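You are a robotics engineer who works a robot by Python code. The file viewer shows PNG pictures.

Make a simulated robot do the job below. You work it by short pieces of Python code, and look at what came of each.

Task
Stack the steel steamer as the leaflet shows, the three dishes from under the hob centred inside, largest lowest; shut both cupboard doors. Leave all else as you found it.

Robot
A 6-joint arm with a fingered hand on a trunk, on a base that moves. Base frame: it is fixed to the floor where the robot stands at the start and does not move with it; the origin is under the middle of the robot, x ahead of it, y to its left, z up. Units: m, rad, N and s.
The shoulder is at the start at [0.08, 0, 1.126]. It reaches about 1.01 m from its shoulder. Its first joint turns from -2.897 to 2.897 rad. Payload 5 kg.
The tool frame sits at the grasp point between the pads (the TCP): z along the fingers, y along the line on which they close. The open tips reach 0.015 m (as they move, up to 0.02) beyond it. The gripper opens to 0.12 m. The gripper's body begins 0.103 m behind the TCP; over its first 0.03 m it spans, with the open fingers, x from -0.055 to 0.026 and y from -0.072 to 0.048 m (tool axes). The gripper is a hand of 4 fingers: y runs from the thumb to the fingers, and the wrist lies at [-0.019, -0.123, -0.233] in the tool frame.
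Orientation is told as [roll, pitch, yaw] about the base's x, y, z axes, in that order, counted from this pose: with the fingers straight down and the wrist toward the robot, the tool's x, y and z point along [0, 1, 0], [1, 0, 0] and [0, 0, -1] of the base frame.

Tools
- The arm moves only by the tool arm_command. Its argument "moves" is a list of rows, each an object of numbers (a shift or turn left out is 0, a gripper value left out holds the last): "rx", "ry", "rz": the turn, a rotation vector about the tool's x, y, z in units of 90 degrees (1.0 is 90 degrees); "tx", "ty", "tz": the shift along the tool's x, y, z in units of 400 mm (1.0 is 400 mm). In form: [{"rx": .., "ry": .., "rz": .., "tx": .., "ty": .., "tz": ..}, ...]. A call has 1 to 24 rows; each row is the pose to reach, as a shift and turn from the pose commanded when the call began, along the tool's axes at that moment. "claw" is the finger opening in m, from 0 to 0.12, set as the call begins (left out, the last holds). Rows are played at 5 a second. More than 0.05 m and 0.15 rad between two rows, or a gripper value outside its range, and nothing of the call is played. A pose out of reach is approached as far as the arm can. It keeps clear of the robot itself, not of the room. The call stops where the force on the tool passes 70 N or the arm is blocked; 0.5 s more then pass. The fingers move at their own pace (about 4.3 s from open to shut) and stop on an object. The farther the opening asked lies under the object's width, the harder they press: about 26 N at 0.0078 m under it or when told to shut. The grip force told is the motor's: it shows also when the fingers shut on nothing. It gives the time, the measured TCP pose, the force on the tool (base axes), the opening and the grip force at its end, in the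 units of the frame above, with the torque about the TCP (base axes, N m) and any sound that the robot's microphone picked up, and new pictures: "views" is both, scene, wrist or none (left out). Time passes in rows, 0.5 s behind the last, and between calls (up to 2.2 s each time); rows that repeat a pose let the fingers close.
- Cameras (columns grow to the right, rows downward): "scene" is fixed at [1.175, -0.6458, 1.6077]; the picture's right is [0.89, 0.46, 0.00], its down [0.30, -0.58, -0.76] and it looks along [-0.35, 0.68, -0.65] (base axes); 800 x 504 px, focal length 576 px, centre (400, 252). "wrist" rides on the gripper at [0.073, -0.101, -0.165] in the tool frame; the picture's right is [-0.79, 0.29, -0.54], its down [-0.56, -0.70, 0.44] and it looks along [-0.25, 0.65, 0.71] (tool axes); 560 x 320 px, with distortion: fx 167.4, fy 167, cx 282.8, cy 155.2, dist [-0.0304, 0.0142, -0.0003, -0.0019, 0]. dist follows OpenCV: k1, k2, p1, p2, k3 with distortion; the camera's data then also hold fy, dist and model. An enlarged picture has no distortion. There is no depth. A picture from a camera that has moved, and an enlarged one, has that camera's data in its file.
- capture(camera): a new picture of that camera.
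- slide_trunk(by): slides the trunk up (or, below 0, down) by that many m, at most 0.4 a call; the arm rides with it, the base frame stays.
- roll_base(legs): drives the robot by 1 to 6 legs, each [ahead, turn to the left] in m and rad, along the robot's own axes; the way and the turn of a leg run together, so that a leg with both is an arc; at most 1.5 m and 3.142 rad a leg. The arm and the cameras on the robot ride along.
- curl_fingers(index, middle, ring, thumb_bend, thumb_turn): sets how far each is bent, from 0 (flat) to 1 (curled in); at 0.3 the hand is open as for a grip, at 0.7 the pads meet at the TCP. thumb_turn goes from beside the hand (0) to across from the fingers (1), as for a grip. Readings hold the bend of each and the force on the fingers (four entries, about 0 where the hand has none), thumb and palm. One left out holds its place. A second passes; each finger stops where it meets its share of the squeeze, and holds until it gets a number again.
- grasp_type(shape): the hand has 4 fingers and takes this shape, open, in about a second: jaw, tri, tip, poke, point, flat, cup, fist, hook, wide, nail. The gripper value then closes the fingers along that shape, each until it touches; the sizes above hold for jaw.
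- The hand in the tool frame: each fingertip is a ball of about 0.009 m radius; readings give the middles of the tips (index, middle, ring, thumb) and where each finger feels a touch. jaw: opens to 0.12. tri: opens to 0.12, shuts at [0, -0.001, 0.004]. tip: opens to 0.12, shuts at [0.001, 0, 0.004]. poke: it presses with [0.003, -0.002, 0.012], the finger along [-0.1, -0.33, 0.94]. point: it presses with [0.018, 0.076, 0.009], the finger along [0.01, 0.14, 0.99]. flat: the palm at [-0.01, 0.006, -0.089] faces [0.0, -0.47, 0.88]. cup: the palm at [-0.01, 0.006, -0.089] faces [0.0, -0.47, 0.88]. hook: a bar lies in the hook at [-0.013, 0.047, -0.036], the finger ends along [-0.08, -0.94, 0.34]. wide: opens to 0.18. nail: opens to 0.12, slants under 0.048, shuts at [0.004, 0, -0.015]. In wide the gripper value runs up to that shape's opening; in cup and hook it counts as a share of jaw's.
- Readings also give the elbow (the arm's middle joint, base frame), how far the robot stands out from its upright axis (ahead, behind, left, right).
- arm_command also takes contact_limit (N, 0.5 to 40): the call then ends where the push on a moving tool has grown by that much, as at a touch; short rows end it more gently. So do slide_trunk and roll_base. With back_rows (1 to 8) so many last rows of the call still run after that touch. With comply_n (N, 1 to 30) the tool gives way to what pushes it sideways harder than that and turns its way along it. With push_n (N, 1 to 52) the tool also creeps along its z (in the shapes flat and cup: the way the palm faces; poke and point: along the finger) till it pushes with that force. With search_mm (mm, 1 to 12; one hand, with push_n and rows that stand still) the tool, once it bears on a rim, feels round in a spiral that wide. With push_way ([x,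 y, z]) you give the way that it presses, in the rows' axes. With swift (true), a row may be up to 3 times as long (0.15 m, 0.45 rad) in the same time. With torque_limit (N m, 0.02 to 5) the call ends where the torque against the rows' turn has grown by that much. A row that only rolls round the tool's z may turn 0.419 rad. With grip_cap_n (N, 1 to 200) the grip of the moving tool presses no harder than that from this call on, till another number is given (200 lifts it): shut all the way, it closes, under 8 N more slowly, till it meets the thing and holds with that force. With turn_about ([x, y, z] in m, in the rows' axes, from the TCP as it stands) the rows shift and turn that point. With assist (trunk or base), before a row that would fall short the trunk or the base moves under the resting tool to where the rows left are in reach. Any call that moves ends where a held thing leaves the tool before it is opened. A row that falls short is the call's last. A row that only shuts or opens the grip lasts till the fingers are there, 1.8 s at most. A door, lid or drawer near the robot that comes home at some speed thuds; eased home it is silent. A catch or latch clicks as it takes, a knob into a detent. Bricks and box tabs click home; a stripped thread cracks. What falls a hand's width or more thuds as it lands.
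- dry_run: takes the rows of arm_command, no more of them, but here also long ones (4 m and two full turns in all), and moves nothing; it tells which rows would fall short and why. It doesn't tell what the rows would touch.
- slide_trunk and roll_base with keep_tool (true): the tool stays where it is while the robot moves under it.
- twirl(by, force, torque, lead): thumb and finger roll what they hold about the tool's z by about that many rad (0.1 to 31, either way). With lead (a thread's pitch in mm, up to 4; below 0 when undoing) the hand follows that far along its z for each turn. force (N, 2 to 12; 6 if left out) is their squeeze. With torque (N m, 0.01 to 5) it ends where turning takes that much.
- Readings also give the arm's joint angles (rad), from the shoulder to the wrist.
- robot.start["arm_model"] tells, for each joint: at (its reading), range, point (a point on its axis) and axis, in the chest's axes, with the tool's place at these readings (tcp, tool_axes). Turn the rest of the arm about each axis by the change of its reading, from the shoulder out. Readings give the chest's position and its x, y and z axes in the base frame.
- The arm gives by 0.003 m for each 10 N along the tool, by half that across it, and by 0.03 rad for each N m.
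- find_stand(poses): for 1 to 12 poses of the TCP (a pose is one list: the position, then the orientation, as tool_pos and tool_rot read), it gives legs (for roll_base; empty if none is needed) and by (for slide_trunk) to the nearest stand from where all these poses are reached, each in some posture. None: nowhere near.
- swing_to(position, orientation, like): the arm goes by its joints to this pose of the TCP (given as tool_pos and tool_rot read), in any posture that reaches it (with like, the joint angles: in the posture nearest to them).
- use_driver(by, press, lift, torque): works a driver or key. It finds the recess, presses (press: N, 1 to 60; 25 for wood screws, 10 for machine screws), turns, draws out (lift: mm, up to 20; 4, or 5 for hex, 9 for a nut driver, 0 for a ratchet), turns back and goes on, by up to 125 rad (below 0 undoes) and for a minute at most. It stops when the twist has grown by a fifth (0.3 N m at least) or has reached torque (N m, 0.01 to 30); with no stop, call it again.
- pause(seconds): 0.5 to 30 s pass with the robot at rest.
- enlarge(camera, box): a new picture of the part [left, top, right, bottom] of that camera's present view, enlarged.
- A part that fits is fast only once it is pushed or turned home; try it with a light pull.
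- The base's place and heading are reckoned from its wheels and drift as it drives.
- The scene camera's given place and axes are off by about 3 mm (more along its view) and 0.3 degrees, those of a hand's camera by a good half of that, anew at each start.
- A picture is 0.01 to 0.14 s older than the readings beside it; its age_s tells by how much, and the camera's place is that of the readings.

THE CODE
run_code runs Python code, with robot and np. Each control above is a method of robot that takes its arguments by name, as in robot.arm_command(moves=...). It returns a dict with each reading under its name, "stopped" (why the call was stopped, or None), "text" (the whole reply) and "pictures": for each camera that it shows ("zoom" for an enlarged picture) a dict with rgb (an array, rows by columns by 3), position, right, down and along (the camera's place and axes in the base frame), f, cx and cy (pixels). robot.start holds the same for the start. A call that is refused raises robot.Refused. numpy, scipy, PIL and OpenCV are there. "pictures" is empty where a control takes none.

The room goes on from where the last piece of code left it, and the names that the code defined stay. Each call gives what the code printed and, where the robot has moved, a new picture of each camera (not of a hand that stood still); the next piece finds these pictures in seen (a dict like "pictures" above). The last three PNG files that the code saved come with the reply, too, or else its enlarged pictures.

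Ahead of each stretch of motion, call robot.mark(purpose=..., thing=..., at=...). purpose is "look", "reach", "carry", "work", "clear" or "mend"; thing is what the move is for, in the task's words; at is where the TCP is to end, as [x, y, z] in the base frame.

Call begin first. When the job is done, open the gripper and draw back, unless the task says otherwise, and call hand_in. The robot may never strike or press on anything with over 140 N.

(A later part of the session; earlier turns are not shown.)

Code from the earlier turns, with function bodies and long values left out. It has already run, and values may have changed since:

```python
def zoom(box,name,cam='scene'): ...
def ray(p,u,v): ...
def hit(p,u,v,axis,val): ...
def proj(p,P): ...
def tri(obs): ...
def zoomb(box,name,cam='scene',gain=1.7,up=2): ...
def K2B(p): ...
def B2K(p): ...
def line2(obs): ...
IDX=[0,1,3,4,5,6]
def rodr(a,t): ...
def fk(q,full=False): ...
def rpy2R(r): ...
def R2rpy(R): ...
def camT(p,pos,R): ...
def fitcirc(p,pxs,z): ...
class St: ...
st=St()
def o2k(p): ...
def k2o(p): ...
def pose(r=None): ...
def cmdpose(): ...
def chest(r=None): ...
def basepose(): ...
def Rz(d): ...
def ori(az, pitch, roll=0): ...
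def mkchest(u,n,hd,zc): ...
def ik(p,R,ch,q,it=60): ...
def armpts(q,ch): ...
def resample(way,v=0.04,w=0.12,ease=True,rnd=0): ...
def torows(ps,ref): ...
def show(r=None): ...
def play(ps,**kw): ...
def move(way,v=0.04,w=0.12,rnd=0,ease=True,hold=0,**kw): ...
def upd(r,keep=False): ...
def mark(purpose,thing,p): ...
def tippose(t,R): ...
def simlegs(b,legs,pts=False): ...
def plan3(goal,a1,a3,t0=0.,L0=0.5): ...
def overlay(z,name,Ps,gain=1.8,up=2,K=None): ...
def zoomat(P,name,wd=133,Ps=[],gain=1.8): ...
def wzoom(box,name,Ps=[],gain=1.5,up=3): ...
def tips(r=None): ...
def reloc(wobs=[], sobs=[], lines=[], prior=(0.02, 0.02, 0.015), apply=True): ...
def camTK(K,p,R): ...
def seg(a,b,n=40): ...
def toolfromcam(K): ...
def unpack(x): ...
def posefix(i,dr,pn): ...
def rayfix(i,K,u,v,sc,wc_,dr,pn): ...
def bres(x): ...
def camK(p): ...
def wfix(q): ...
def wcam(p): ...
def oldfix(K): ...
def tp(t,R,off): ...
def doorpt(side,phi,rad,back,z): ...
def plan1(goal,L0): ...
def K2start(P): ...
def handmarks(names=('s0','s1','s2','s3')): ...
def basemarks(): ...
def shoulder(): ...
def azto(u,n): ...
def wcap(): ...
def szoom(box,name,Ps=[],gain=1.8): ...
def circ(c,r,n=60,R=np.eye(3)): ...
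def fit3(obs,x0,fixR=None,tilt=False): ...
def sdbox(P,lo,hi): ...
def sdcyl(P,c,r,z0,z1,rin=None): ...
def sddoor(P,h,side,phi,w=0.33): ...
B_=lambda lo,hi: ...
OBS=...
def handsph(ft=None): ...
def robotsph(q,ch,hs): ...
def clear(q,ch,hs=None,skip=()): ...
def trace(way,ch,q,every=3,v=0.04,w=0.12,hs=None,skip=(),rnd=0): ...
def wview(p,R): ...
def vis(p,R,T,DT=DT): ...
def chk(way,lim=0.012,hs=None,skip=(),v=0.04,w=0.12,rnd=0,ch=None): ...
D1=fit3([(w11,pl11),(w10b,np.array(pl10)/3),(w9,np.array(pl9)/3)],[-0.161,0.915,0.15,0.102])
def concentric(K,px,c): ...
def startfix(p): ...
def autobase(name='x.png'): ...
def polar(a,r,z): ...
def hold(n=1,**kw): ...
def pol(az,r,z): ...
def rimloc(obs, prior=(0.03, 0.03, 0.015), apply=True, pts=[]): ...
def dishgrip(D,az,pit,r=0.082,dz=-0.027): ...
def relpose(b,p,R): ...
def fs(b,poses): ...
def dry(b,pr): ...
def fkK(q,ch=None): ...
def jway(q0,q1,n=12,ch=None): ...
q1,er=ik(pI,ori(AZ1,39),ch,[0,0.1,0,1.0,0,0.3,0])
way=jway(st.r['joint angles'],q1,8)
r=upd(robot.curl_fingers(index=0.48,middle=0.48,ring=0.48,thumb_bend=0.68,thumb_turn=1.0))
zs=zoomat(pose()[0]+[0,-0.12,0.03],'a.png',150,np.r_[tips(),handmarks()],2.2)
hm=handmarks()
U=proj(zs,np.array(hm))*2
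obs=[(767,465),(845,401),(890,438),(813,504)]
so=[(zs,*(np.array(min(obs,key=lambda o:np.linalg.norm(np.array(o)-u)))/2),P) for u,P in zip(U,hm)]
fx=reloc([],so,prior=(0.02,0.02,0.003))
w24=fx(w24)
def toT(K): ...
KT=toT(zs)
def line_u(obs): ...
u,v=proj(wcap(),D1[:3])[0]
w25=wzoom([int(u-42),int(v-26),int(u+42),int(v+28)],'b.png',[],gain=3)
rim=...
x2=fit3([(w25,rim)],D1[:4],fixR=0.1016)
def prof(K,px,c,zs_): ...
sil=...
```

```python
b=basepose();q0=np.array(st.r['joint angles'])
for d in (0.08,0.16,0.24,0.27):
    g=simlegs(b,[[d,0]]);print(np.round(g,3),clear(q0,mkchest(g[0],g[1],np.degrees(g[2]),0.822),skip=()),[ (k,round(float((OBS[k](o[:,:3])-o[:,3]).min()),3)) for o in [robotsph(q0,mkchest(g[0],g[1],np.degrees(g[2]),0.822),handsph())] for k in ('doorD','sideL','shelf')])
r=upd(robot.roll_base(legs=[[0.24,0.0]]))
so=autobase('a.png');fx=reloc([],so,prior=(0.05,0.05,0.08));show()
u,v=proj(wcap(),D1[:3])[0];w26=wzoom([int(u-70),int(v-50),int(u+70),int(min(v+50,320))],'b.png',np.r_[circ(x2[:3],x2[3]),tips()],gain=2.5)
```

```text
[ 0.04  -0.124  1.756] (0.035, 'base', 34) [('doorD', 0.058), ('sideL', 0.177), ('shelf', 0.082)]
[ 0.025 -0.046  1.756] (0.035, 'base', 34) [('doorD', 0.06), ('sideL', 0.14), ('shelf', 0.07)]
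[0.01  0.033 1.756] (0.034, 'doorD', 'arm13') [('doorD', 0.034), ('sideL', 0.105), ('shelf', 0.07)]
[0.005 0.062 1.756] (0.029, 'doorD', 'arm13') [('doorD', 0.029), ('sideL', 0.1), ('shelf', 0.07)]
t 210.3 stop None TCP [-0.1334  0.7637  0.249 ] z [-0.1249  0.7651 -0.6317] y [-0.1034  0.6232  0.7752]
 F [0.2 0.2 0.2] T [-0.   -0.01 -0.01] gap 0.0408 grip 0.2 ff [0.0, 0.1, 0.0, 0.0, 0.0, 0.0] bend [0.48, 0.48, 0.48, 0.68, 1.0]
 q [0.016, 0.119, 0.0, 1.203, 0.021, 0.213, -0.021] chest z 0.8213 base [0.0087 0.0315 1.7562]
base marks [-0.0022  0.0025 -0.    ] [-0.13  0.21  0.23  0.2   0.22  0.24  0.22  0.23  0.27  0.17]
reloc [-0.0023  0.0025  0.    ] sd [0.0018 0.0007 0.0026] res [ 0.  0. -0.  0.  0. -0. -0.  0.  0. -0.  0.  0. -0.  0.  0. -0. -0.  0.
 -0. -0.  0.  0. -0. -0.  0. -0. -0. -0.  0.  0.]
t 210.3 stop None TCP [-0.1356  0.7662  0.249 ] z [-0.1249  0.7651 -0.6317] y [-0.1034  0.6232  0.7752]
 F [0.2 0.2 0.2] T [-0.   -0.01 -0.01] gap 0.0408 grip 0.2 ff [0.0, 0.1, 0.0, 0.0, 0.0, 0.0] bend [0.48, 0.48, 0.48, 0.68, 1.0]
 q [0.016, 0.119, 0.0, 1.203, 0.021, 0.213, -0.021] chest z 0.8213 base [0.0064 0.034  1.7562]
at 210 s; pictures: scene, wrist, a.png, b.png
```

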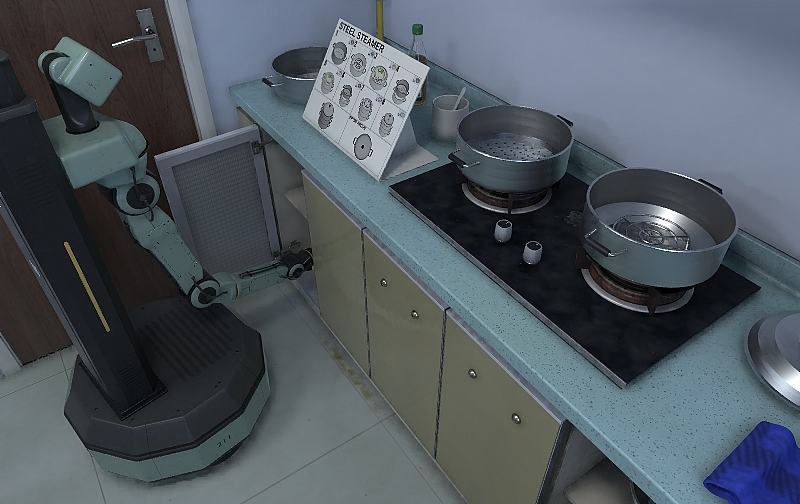

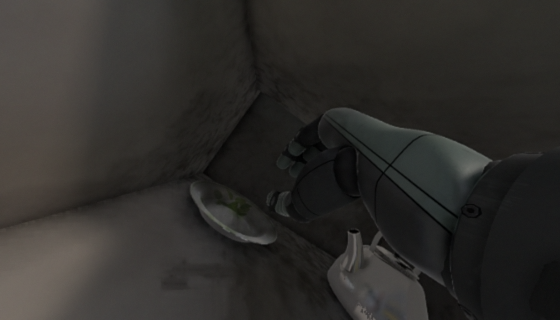

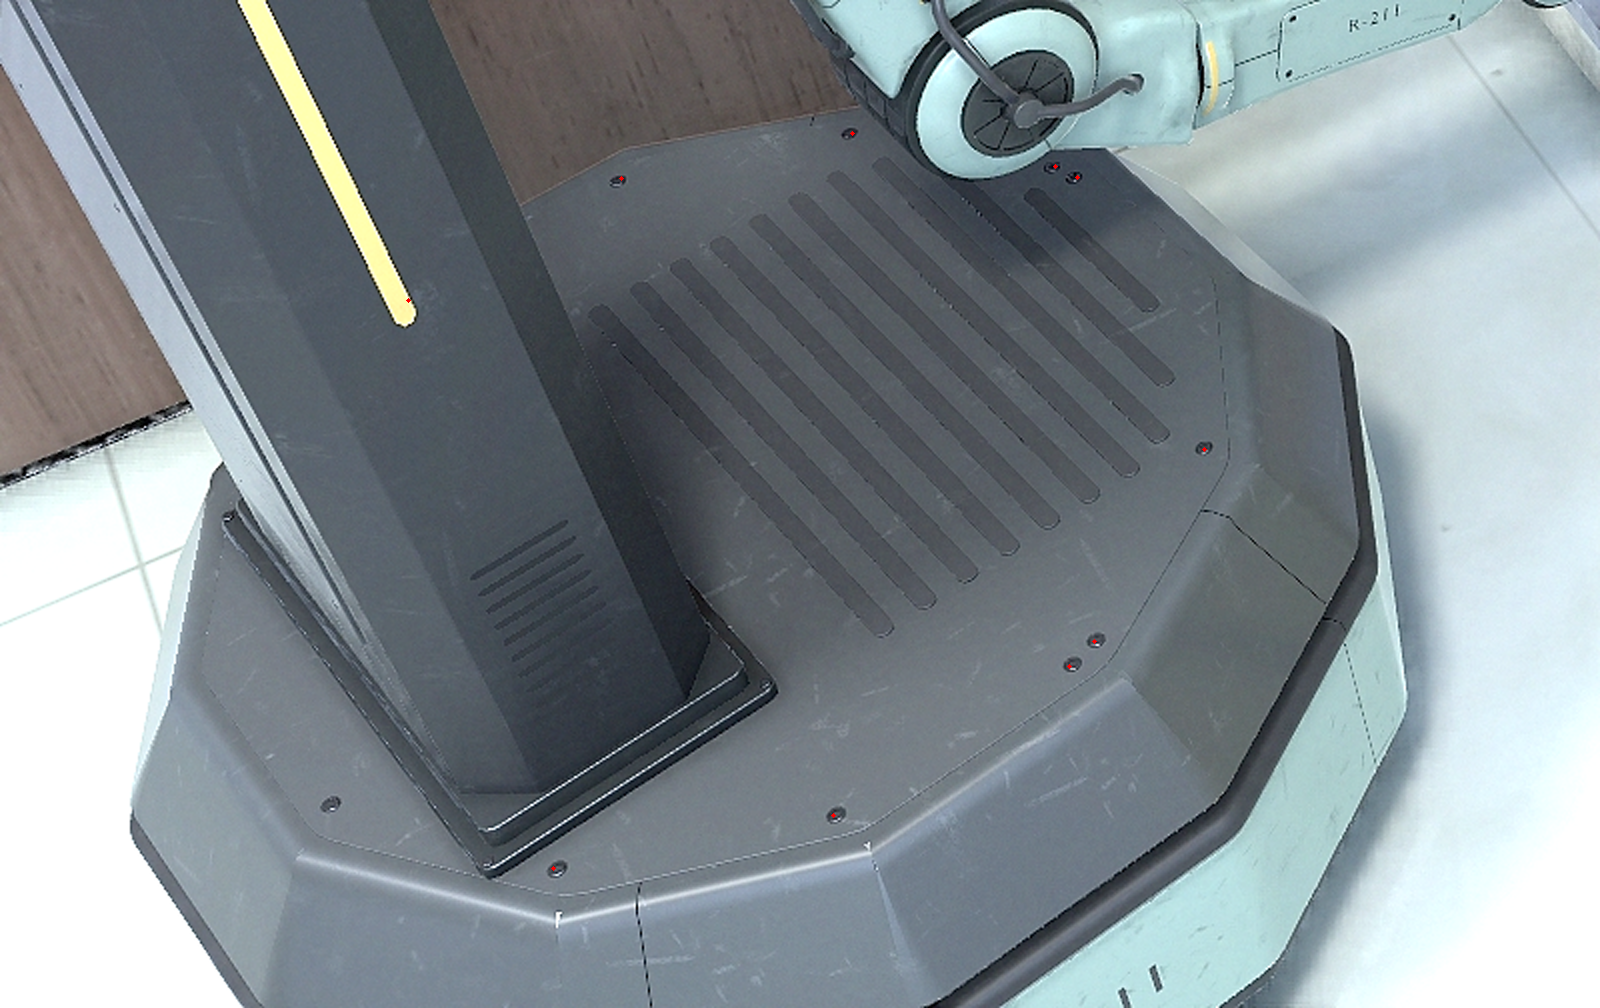

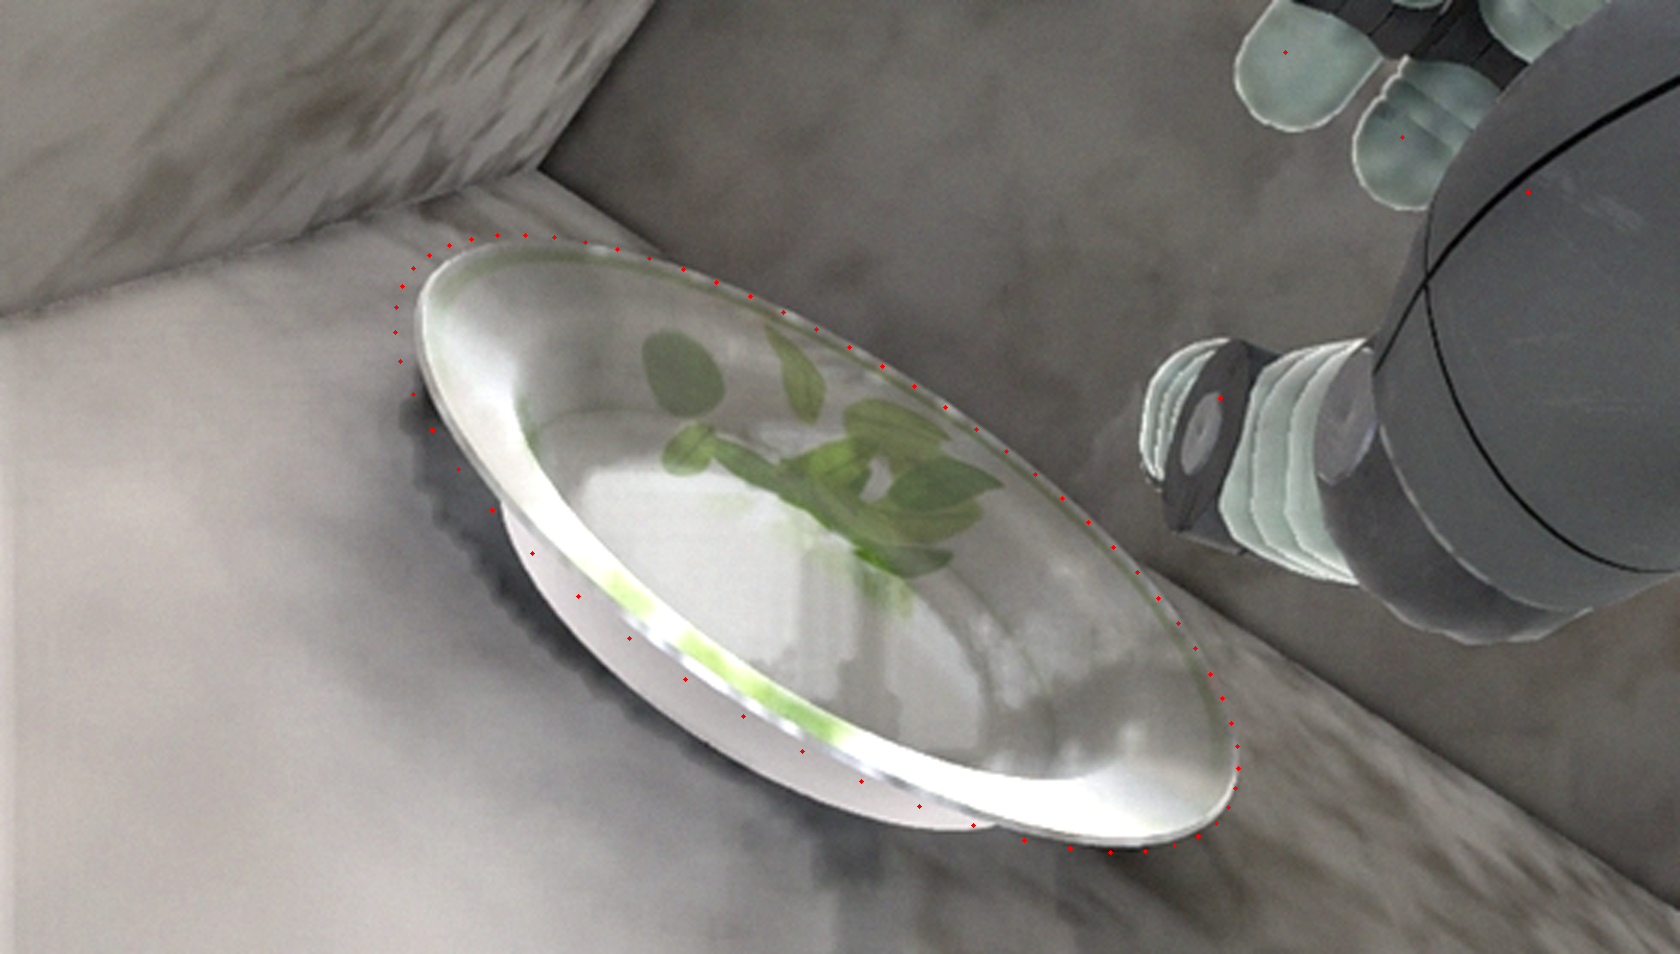

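```python
rim26=np.array([(417,320),(428,278),(465,250),(520,240),(600,247),(700,277),(820,335),(950,413),(1060,497),(1150,588),(1210,680),(1237,760),(1222,812),(1170,841),(1100,845),(1000,825),(880,781),(760,716),(650,640),(550,555),(475,470),(430,390)])/3
x=fit3([(w25,rim),(w26,rim26)],D1[:4])
x3=fit3([(w26,rim26)],D1[:4],fixR=x[3])
x4=fit3([(w26,rim26)],np.r_[x3,0,0],fixR=x[3],tilt=True)
print(tri([(w25,428/3,175/3),(w26,540/3,170/3)]))
for a,b_ in [((1022,527),(1005,485)),((737,333),(767,326)),((793,446),(812,425))]: print(tri([(w25,*(np.array(a)/3)),(w26,*(np.array(b_)/3))]))
print(w25['position'],w26['position'])
```

```text
fit [-0.1574  0.9193  0.1468  0.1014] rms mm 1.0
fit [-0.1567  0.9209  0.1461  0.1014] rms mm 0.38
fit [-0.1567  0.9206  0.1461  0.1014  0.0035  0.0011] rms mm 0.32
(array([-0.3013,  1.1157,  0.1131]), [0.002136554067364449, 0.0021365540673645186])
(array([-0.1256,  0.9837,  0.1473]), [0.0007491338495734099, 0.0007491338495735344])
(array([-0.2008,  0.9874,  0.1477]), [0.0009187055343094999, 0.000918705534309397])
(array([-0.1762,  0.9769,  0.136 ]), [0.0006892097465228266, 0.0006892097465227992])
[-0.1303  0.3252  0.2728] [-0.1743  0.5643  0.2725]
at 210 s; pictures: none, as the robot has not moved
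```

```python
D1=np.array([-0.157,0.9205,0.148,0.1014]);TH7=np.array([0,-0.0125,0.003])
sh=shoulder();d=D1[:2]-sh[:2];AZ1=np.degrees(np.arctan2(d[1],d[0])-np.arcsin(0.019/np.linalg.norm(d)));print(AZ1)
for qq in ([0,0.34,0,0.77,0,0.5,0],[0,0.27,0,0.88,0,0.5,0],[0,0.29,0,0.80,0,0.5,0],[0,0.32,0,0.84,0,0.5,0],[0,0.37,0,0.68,0,0.5,0],[0,0.26,0,0.95,0,0.5,0]):
    print(qq,clear(np.array(qq),mkchest(0.7,-0.4,90,0.735),skip=tuple(OBS)))
for zc_ in (0.745,0.755,0.765):
    ch=(np.r_[chest()[0][:2],zc_],chest()[1])
    for r_,dz in ((0.116,-0.015),(0.081,-0.022)):
        q,e=ik(*dishgrip(D1,AZ1,38,r_,dz),ch,[0,0.4,0,0.7,0,0.4,0]);print(zc_,r_,np.round(q[IDX],2),round(e,4),clear(q,ch,skip=tuple(OBS)),np.round(armpts(q,ch)[4],3))
```

```text
99.29072082542525
[0, 0.34, 0, 0.77, 0, 0.5, 0] (-0.027, 'base', 33)
[0, 0.27, 0, 0.88, 0, 0.5, 0] (-0.045, 'base', 33)
[0, 0.29, 0, 0.8, 0, 0.5, 0] (-0.047, 'base', 33)
[0, 0.32, 0, 0.84, 0, 0.5, 0] (-0.029, 'base', 33)
[0, 0.37, 0, 0.68, 0, 0.5, 0] (-0.022, 'base', 33)
[0, 0.26, 0, 0.95, 0, 0.5, 0] (-0.041, 'base', 33)
0.745 0.116 [ 0.02  0.31  0.83 -0.    0.41  0.  ] 0.0001 (-0.027, 'base', 33) [-0.078  0.558  0.191]
0.745 0.081 [ 0.02  0.49  0.5  -0.    0.57  0.  ] 0.0 (0.024, 'base', 33) [-0.084  0.593  0.184]
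0.755 0.116 [ 0.02  0.33  0.76 -0.    0.46  0.  ] 0.0 (-0.016, 'base', 33) [-0.078  0.559  0.191]
0.755 0.081 [ 0.02  0.58  0.27 -0.    0.7   0.  ] 0.0001 (0.054, 'base', 33) [-0.084  0.593  0.184]
0.765 0.116 [ 0.02  0.36  0.68 -0.    0.52  0.  ] 0.0001 (-0.004, 'base', 33) [-0.078  0.559  0.191]
0.765 0.081 [ 0.02  0.63  0.15 -0.    0.77  0.  ] 0.0101 (0.072, 'base', 33) [-0.083  0.589  0.19 ]
at 210 s; pictures: none, as the robot has not moved
```

```python
p,R=dishgrip(D1,AZ1,38,0.117,-0.014);dz=0.746-chest()[0][2]
r=move([(p-[0,0,dz],R)],v=0.025)
r=upd(robot.slide_trunk(by=float(dz)))
def dishview(D,name,gain=2.5,m=20):
    U=proj(wcap(),np.r_[circ(D[:3],D[3]),tips()]);lo=np.maximum(U.min(0)-m,0);hi=np.minimum(U.max(0)+m,[560,320])
    return wzoom([int(lo[0]),int(lo[1]),int(hi[0]),int(hi[1])],name,np.r_[circ(D[:3],D[3]),tips()],gain=gain)
w27=dishview(D1,'b.png');print(p,tips())
```

```text
t 211.5 stop None TCP [-0.1391  0.8092  0.2215] z [-0.1282  0.7778 -0.6153] y [-0.1001  0.6071  0.7883]
 F [0.  0.6 0.1] T [-0.02  0.01  0.04] gap 0.0408 grip 0.0 ff [0.0, 0.0, 0.0, 0.0, 0.0, 0.0] bend [0.48, 0.48, 0.48, 0.68, 1.0]
 q [0.023, 0.297, 0.0, 0.848, -0.009, 0.41, 0.009] chest z 0.8213 base [0.0064 0.0338 1.7552]
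  | joints allow a turn about the tool's z of: [2.618, -2.618]
t 212.7 stop None TCP [-0.1384  0.8088  0.1635] z [-0.1283  0.7771 -0.6161] y [-0.0996  0.608   0.7877]
 F [ 0.3 -0.1  0.8] T [-0.01 -0.03  0.02] gap 0.0408 grip 0.0 ff [0.0, 0.0, 0.1, 0.0, 0.0, 0.1] bend [0.48, 0.48, 0.48, 0.68, 1.0]
 q [0.023, 0.297, 0.0, 0.846, -0.007, 0.41, 0.007] chest z 0.7633 base [0.0064 0.0338 1.7552]
  | out of reach, approached as far as the arm can: row 1 (row 1: the arm would meet the robot's body; short by 0.017 m and 0.0 rad)
[-0.139   0.8103  0.1457] [[-0.1518  0.8365  0.1939]
 [-0.1294  0.8406  0.1934]
 [-0.1083  0.8409  0.1974]
 [-0.1379  0.8033  0.152 ]]
at 213 s; pictures: scene, wrist, b.png
```

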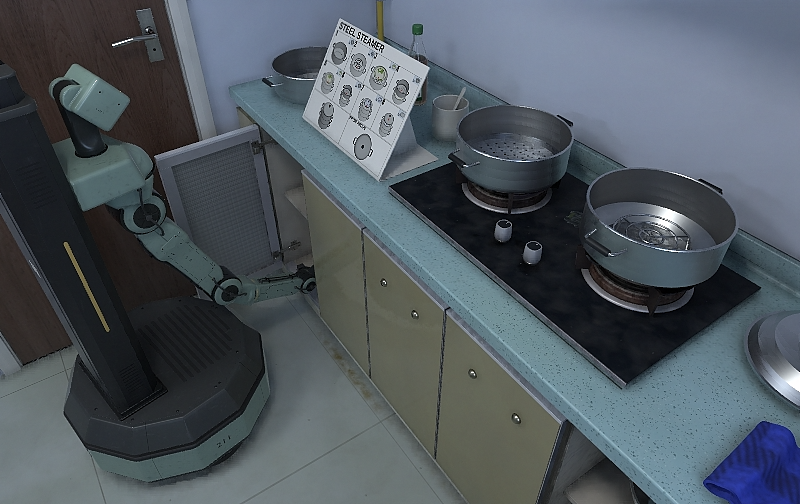

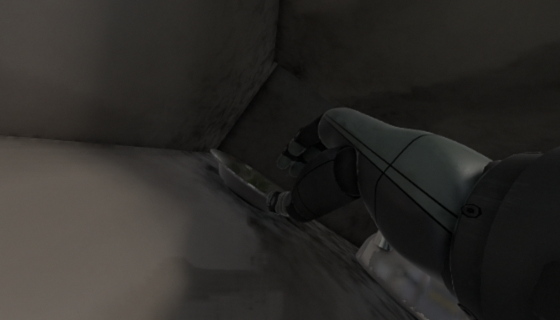

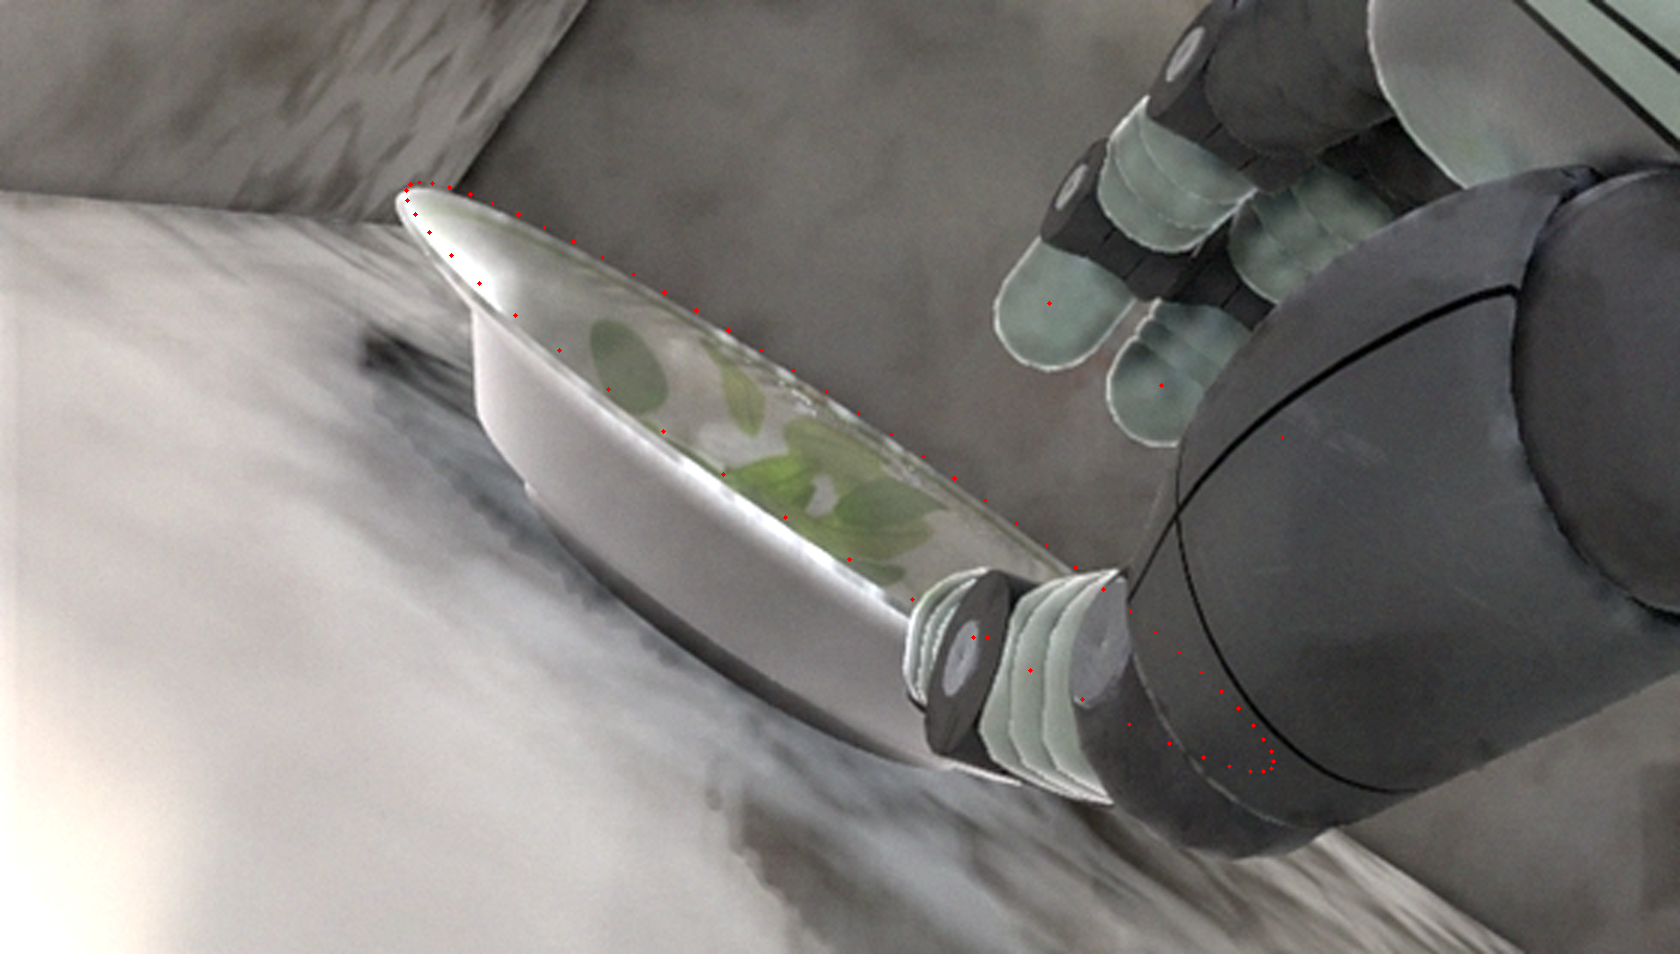

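```python
rim27=np.array([(398,203),(412,188),(460,193),(540,227),(650,288),(780,367),(900,446),(1020,530),(905,612),(800,540),(700,472),(600,400),(510,326),(440,262)])/3
x=fit3([(w27,rim27)],D1[:4],fixR=0.1014)
sil=np.array([(440,275),(472,305),(475,360),(478,410),(495,445),(525,480),(524,492),(560,540),(650,622),(800,720),(930,768)])/3
prof(w27,sil,x,np.arange(0.112,0.148,0.002))
way=[dishgrip(D1,AZ1,38,0.114,-0.0195),dishgrip(D1,AZ1,39,0.083,-0.021)]
ps=resample([cmdpose()]+way,0.012,0.1)
print(robot.dry_run(moves=torows(ps,cmdpose()))['text'])
```

```text
fit [-0.1552  0.9108  0.1479  0.1014] rms mm 0.31
0.112 [0.1888, 0.1695, 0.1105, 0.077, 0.0637, 0.0535, 0.0527, 0.0478, 0.0437, 0.0423, 0.045]
0.114 [0.1776, 0.1587, 0.1029, 0.0731, 0.0622, 0.0538, 0.0543, 0.0521, 0.0505, 0.0491, 0.0477]
0.116 [0.1666, 0.1481, 0.0958, 0.0703, 0.0618, 0.0554, 0.057, 0.0571, 0.0574, 0.0561, 0.0516]
0.118 [0.1558, 0.1379, 0.0895, 0.0685, 0.0627, 0.0582, 0.0607, 0.0627, 0.0644, 0.0632, 0.0564]
0.12 [0.1454, 0.128, 0.084, 0.068, 0.0647, 0.062, 0.0653, 0.0686, 0.0715, 0.0703, 0.0618]
0.122 [0.1354, 0.1186, 0.0795, 0.0688, 0.0678, 0.0667, 0.0704, 0.0749, 0.0786, 0.0775, 0.0678]
0.124 [0.126, 0.1098, 0.0761, 0.0707, 0.0719, 0.072, 0.0762, 0.0815, 0.0858, 0.0847, 0.0741]
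0.126 [0.1171, 0.1017, 0.0742, 0.0738, 0.0767, 0.0779, 0.0823, 0.0882, 0.093, 0.0919, 0.0808]
0.128 [0.109, 0.0946, 0.0737, 0.0779, 0.0822, 0.0842, 0.0887, 0.0951, 0.1002, 0.0992, 0.0877]
0.13 [0.1019, 0.0886, 0.0747, 0.0828, 0.0882, 0.0908, 0.0955, 0.1021, 0.1074, 0.1065, 0.0948]
0.132 [0.0959, 0.0839, 0.0771, 0.0884, 0.0946, 0.0977, 0.1024, 0.1092, 0.1147, 0.1138, 0.102]
0.134 [0.0914, 0.081, 0.0809, 0.0946, 0.1014, 0.1049, 0.1095, 0.1164, 0.1219, 0.1211, 0.1094]
0.136 [0.0885, 0.0798, 0.0857, 0.1013, 0.1085, 0.1122, 0.1167, 0.1237, 0.1292, 0.1284, 0.1168]
0.138 [0.0874, 0.0805, 0.0915, 0.1083, 0.1157, 0.1196, 0.1241, 0.131, 0.1365, 0.1357, 0.1243]
0.14 [0.0881, 0.0831, 0.0981, 0.1157, 0.1232, 0.1272, 0.1315, 0.1383, 0.1438, 0.143, 0.1319]
0.142 [0.0907, 0.0873, 0.1054, 0.1233, 0.1308, 0.1349, 0.1391, 0.1457, 0.1511, 0.1504, 0.1395]
0.144 [0.0949, 0.093, 0.1131, 0.1311, 0.1386, 0.1426, 0.1467, 0.1532, 0.1584, 0.1577, 0.1472]
0.146 [0.1006, 0.1, 0.1213, 0.1391, 0.1465, 0.1504, 0.1543, 0.1606, 0.1657, 0.165, 0.1549]
every row is in reach
fingertips at the last pose, as now bent (base frame): [[0.332, 0.831, 0.168], [0.353, 0.823, 0.168], [0.371, 0.813, 0.172], [0.327, 0.794, 0.127]]
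at 213 s; pictures: scene, wrist
```

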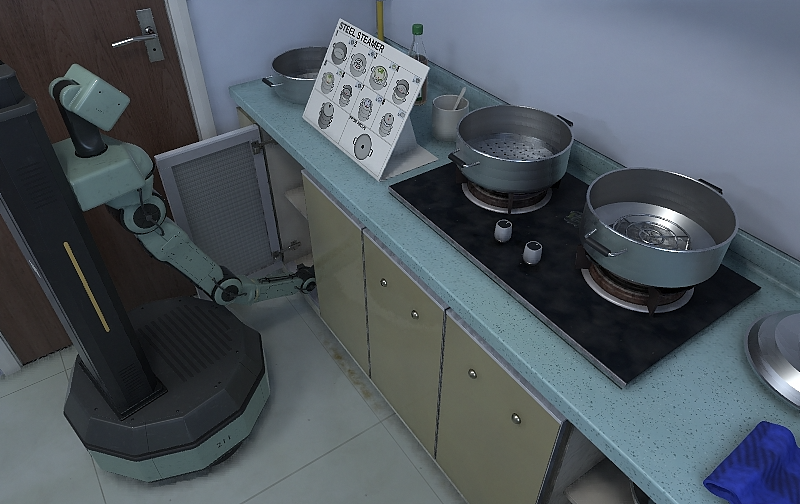

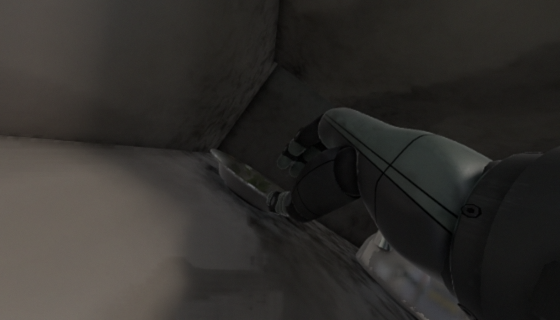

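```python
D1=np.array([-0.1567,0.9195,0.148,0.1014])
way=[dishgrip(D1,AZ1,38,0.118,-0.0185),dishgrip(D1,AZ1,39,0.0835,-0.0205)]
r=move(way,v=0.006,contact_limit=3.0)
w28=dishview(D1,'b.png');print(tips())
```

```text
t 216.1 stop None TCP [-0.145   0.8418  0.1396] z [-0.1271  0.7711 -0.624 ] y [-0.1015  0.6156  0.7815]
 F [0.2 0.2 0.8] T [ 0.   -0.02  0.  ] gap 0.0408 grip 0.1 ff [0.1, 0.0, 0.0, 0.1, 0.0, 0.0] bend [0.48, 0.48, 0.48, 0.68, 1.0]
 q [0.021, 0.635, 0.0, 0.145, -0.003, 0.763, 0.002] chest z 0.7633 base [0.0064 0.0338 1.7552]
  | joints allow a turn about the tool's z of: [2.618, -0.698]
[[-0.1584  0.8698  0.1697]
 [-0.136   0.8739  0.1692]
 [-0.115   0.8742  0.1732]
 [-0.1445  0.8361  0.1281]]
at 216 s; pictures: scene, wrist, b.png
```

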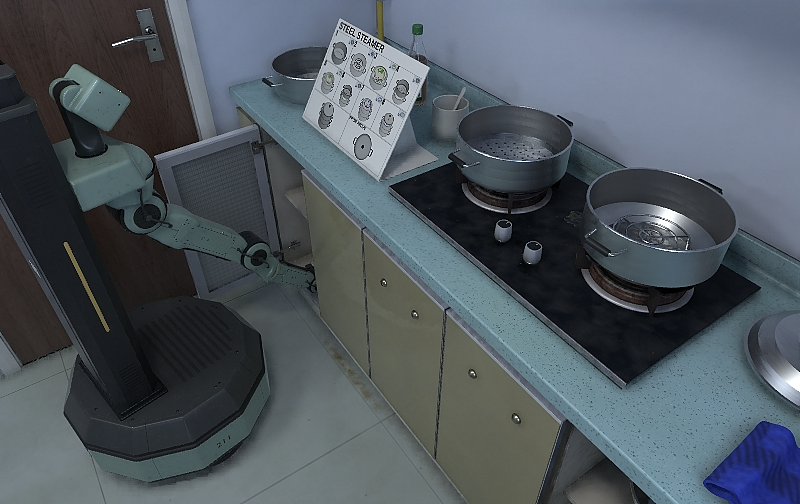

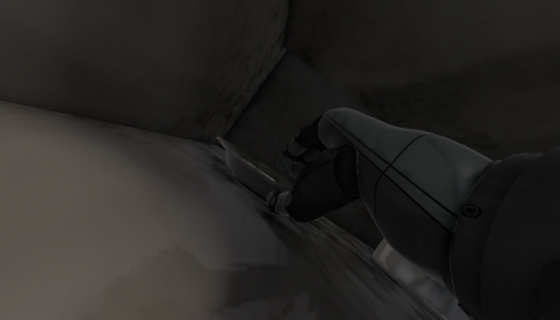

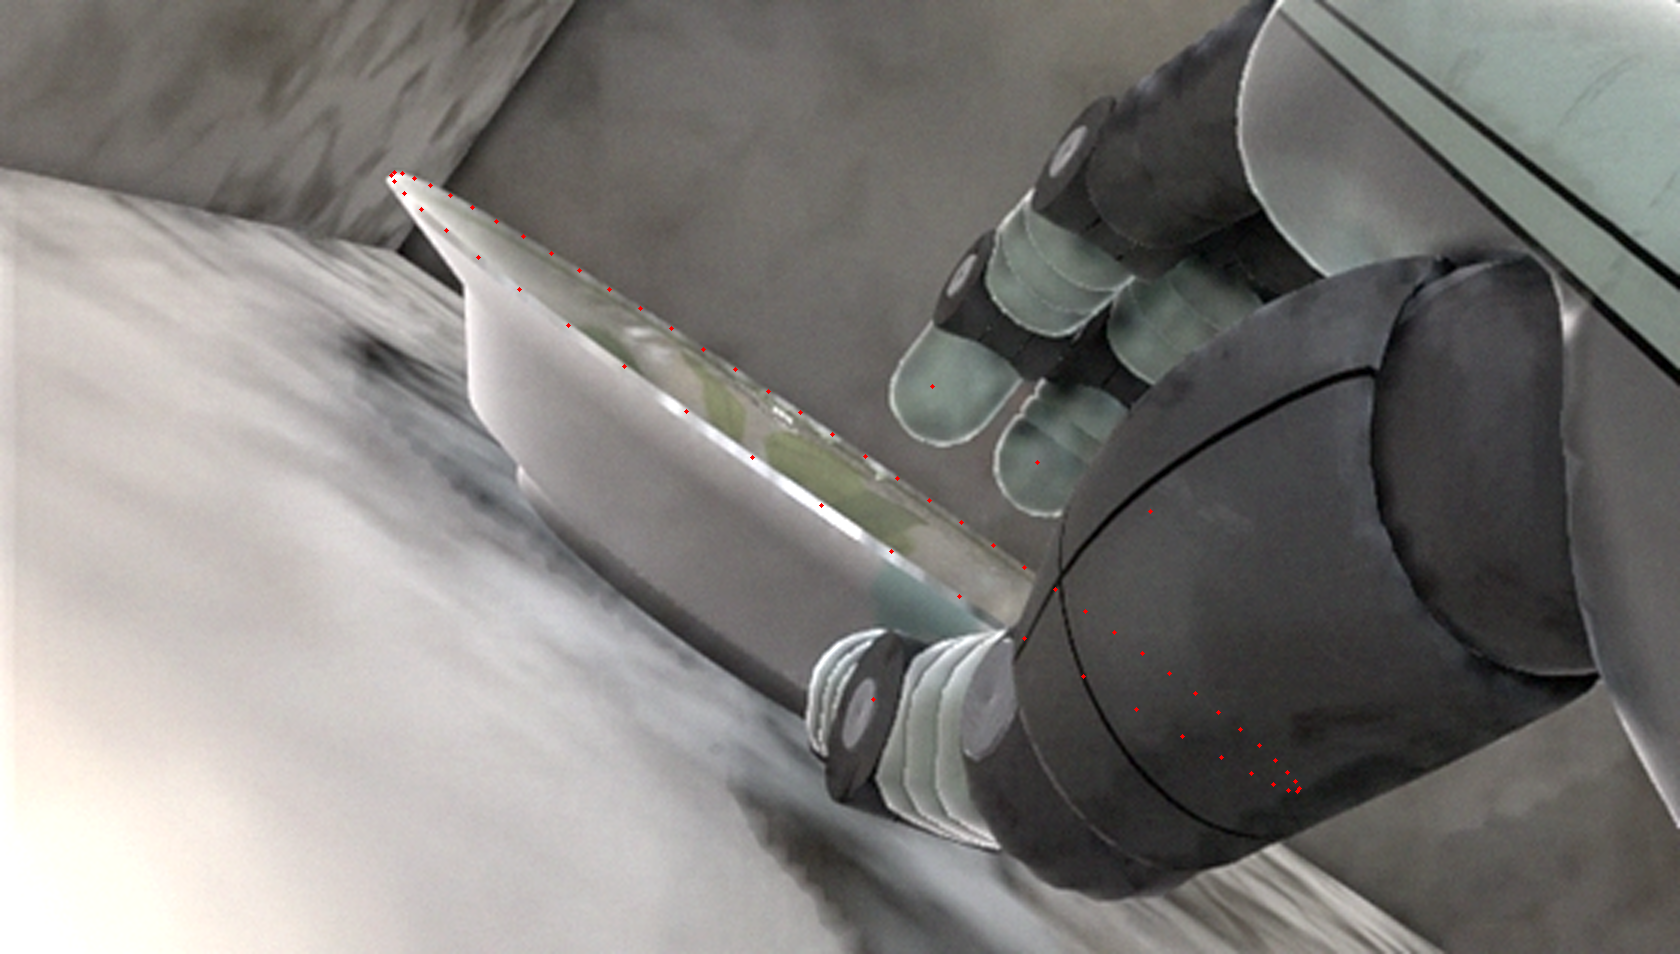

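```python
r=move([dishgrip(D1,AZ1,40,0.0805,-0.022)],v=0.002,ease=False,contact_limit=1.5)
print(tips())
r=upd(robot.curl_fingers(index=0.76,middle=0.76,thumb_bend=0.76),keep=True);print(r['fingertips'])
w29=dishview(D1,'b.png');print(tips())
```

```text
t 216.9 stop None TCP [-0.146   0.8462  0.1375] z [-0.1242  0.7548 -0.6441] y [-0.1054  0.6354  0.765 ]
 F [-0.5  0.2 -0.1] T [ 0.02 -0.05  0.02] gap 0.0408 grip 0.0 ff [0.0, 0.0, 0.1, 0.1, 0.0, 0.1] bend [0.48, 0.48, 0.48, 0.68, 1.0]
 q [0.021, 0.602, 0.0, 0.236, -0.003, 0.681, 0.003] chest z 0.7637 base [0.0064 0.0338 1.7552]
  | joints allow a turn about the tool's z of: [0.349, -2.793]
[[-0.1596  0.8749  0.1668]
 [-0.1372  0.879   0.1664]
 [-0.1162  0.8795  0.1704]
 [-0.1454  0.8402  0.1262]]
t 218.3 stop None TCP [-0.1456  0.8452  0.1371] z [-0.125   0.7534 -0.6456] y [-0.1056  0.6369  0.7637]
 F [-0.3 -0.3  1.2] T [-0.   -0.04  0.06] gap 0.0039 grip 9.5 ff [4.6, 4.2, 0.0, 0.0, 10.1, 0.0] bend [0.65, 0.66, 0.48, 0.8, 1.0]
 q [0.023, 0.604, 0.0, 0.227, -0.007, 0.684, 0.003] chest z 0.7637 base [0.0064 0.0338 1.7552]
  | mean force: [-0.52, 0.1, -0.41]
  | touch: [[0.0091, 0.0128, 0.0002], [-0.0165, 0.0134, -0.0018], -, [0.002, 0.0091, 0.0004]]
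[[0.0092, 0.0193, 0.0023], [-0.0133, 0.0189, 0.0006], [-0.0349, 0.0432, 0.0002], [0.0023, 0.0017, -0.0034]]
[[-0.157   0.8577  0.1504]
 [-0.1345  0.8599  0.1511]
 [-0.1157  0.8786  0.17  ]
 [-0.1476  0.8433  0.1406]]
at 218 s; pictures: scene, wrist, b.png
```

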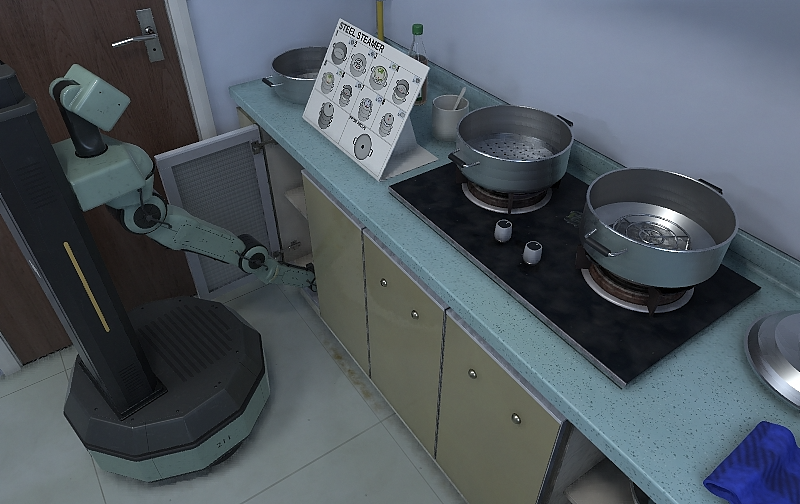

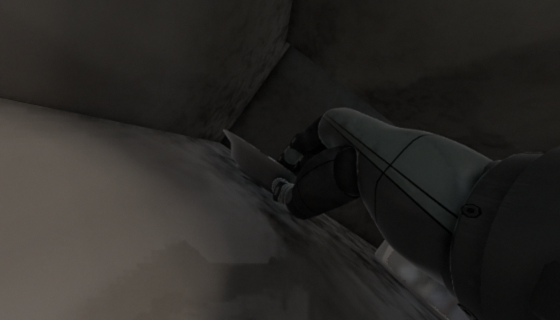

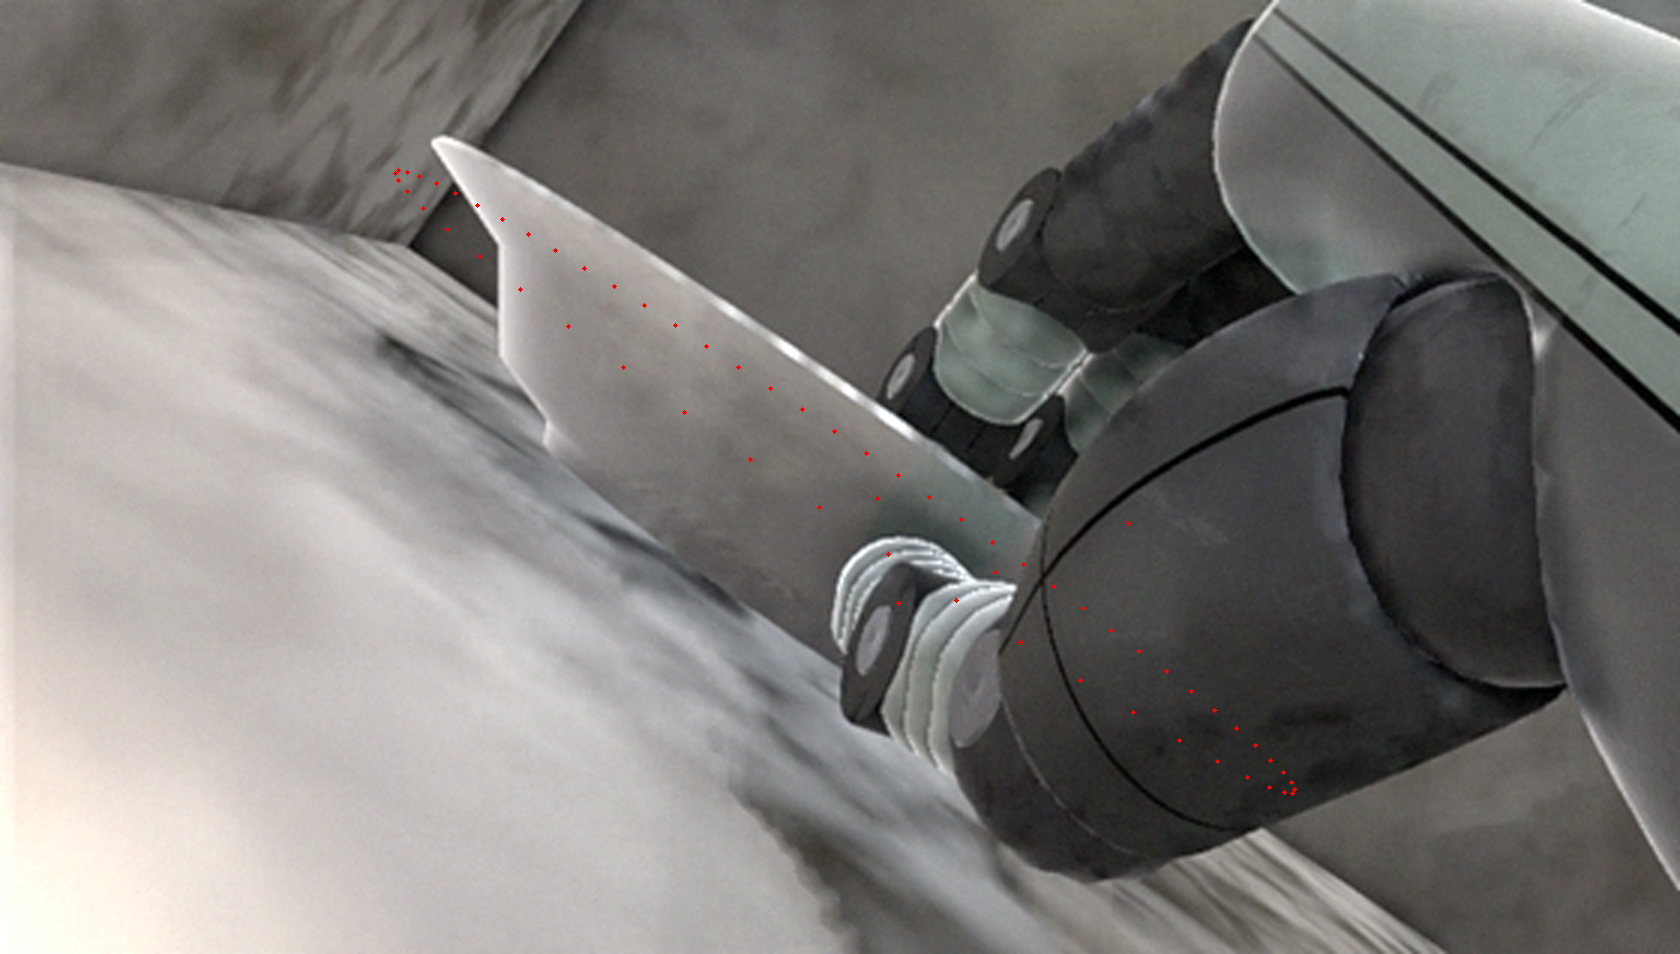

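```python
r=hold(1,claw=0.0,grip_cap_n=200);print(r['fingertips'],r['shape'])
w29=dishview(D1,'b.png');print(tips())
```

```text
t 219.4 stop None TCP [-0.1457  0.845   0.1372] z [-0.1259  0.7545 -0.6441] y [-0.106   0.6353  0.765 ]
 F [-0.9 -0.4 -0.1] T [-0.01 -0.01  0.06] gap 0.017 grip 26.3 ff [9.2, 2.1, 2.0, 0.0, 14.6, 0.0] bend [0.67, 0.66, 0.61, 0.76, 1.0]
 q [0.021, 0.604, 0.0, 0.229, -0.005, 0.684, 0.003] chest z 0.7637 base [0.0064 0.0338 1.7552]
  | mean force: [-0.27, -0.28, 0.23]
  | touch: [[0.0069, 0.0108, 0.001], [-0.0127, 0.0096, 0.0001], [-0.037, 0.0161, 0.0014], [0.0003, 0.0076, 0.0007]]
  | joints allow a turn about the tool's z of: [0.349, -2.793]
[[0.0068, 0.0168, 0.0022], [-0.0144, 0.0172, 0.0023], [-0.0353, 0.023, 0.0], [0.0009, -0.0008, -0.0017]] wide
[[-0.1544  0.8562  0.1486]
 [-0.1336  0.86    0.1489]
 [-0.1133  0.8654  0.1548]
 [-0.1463  0.8431  0.1377]]
at 219 s; pictures: scene, wrist, b.png
```

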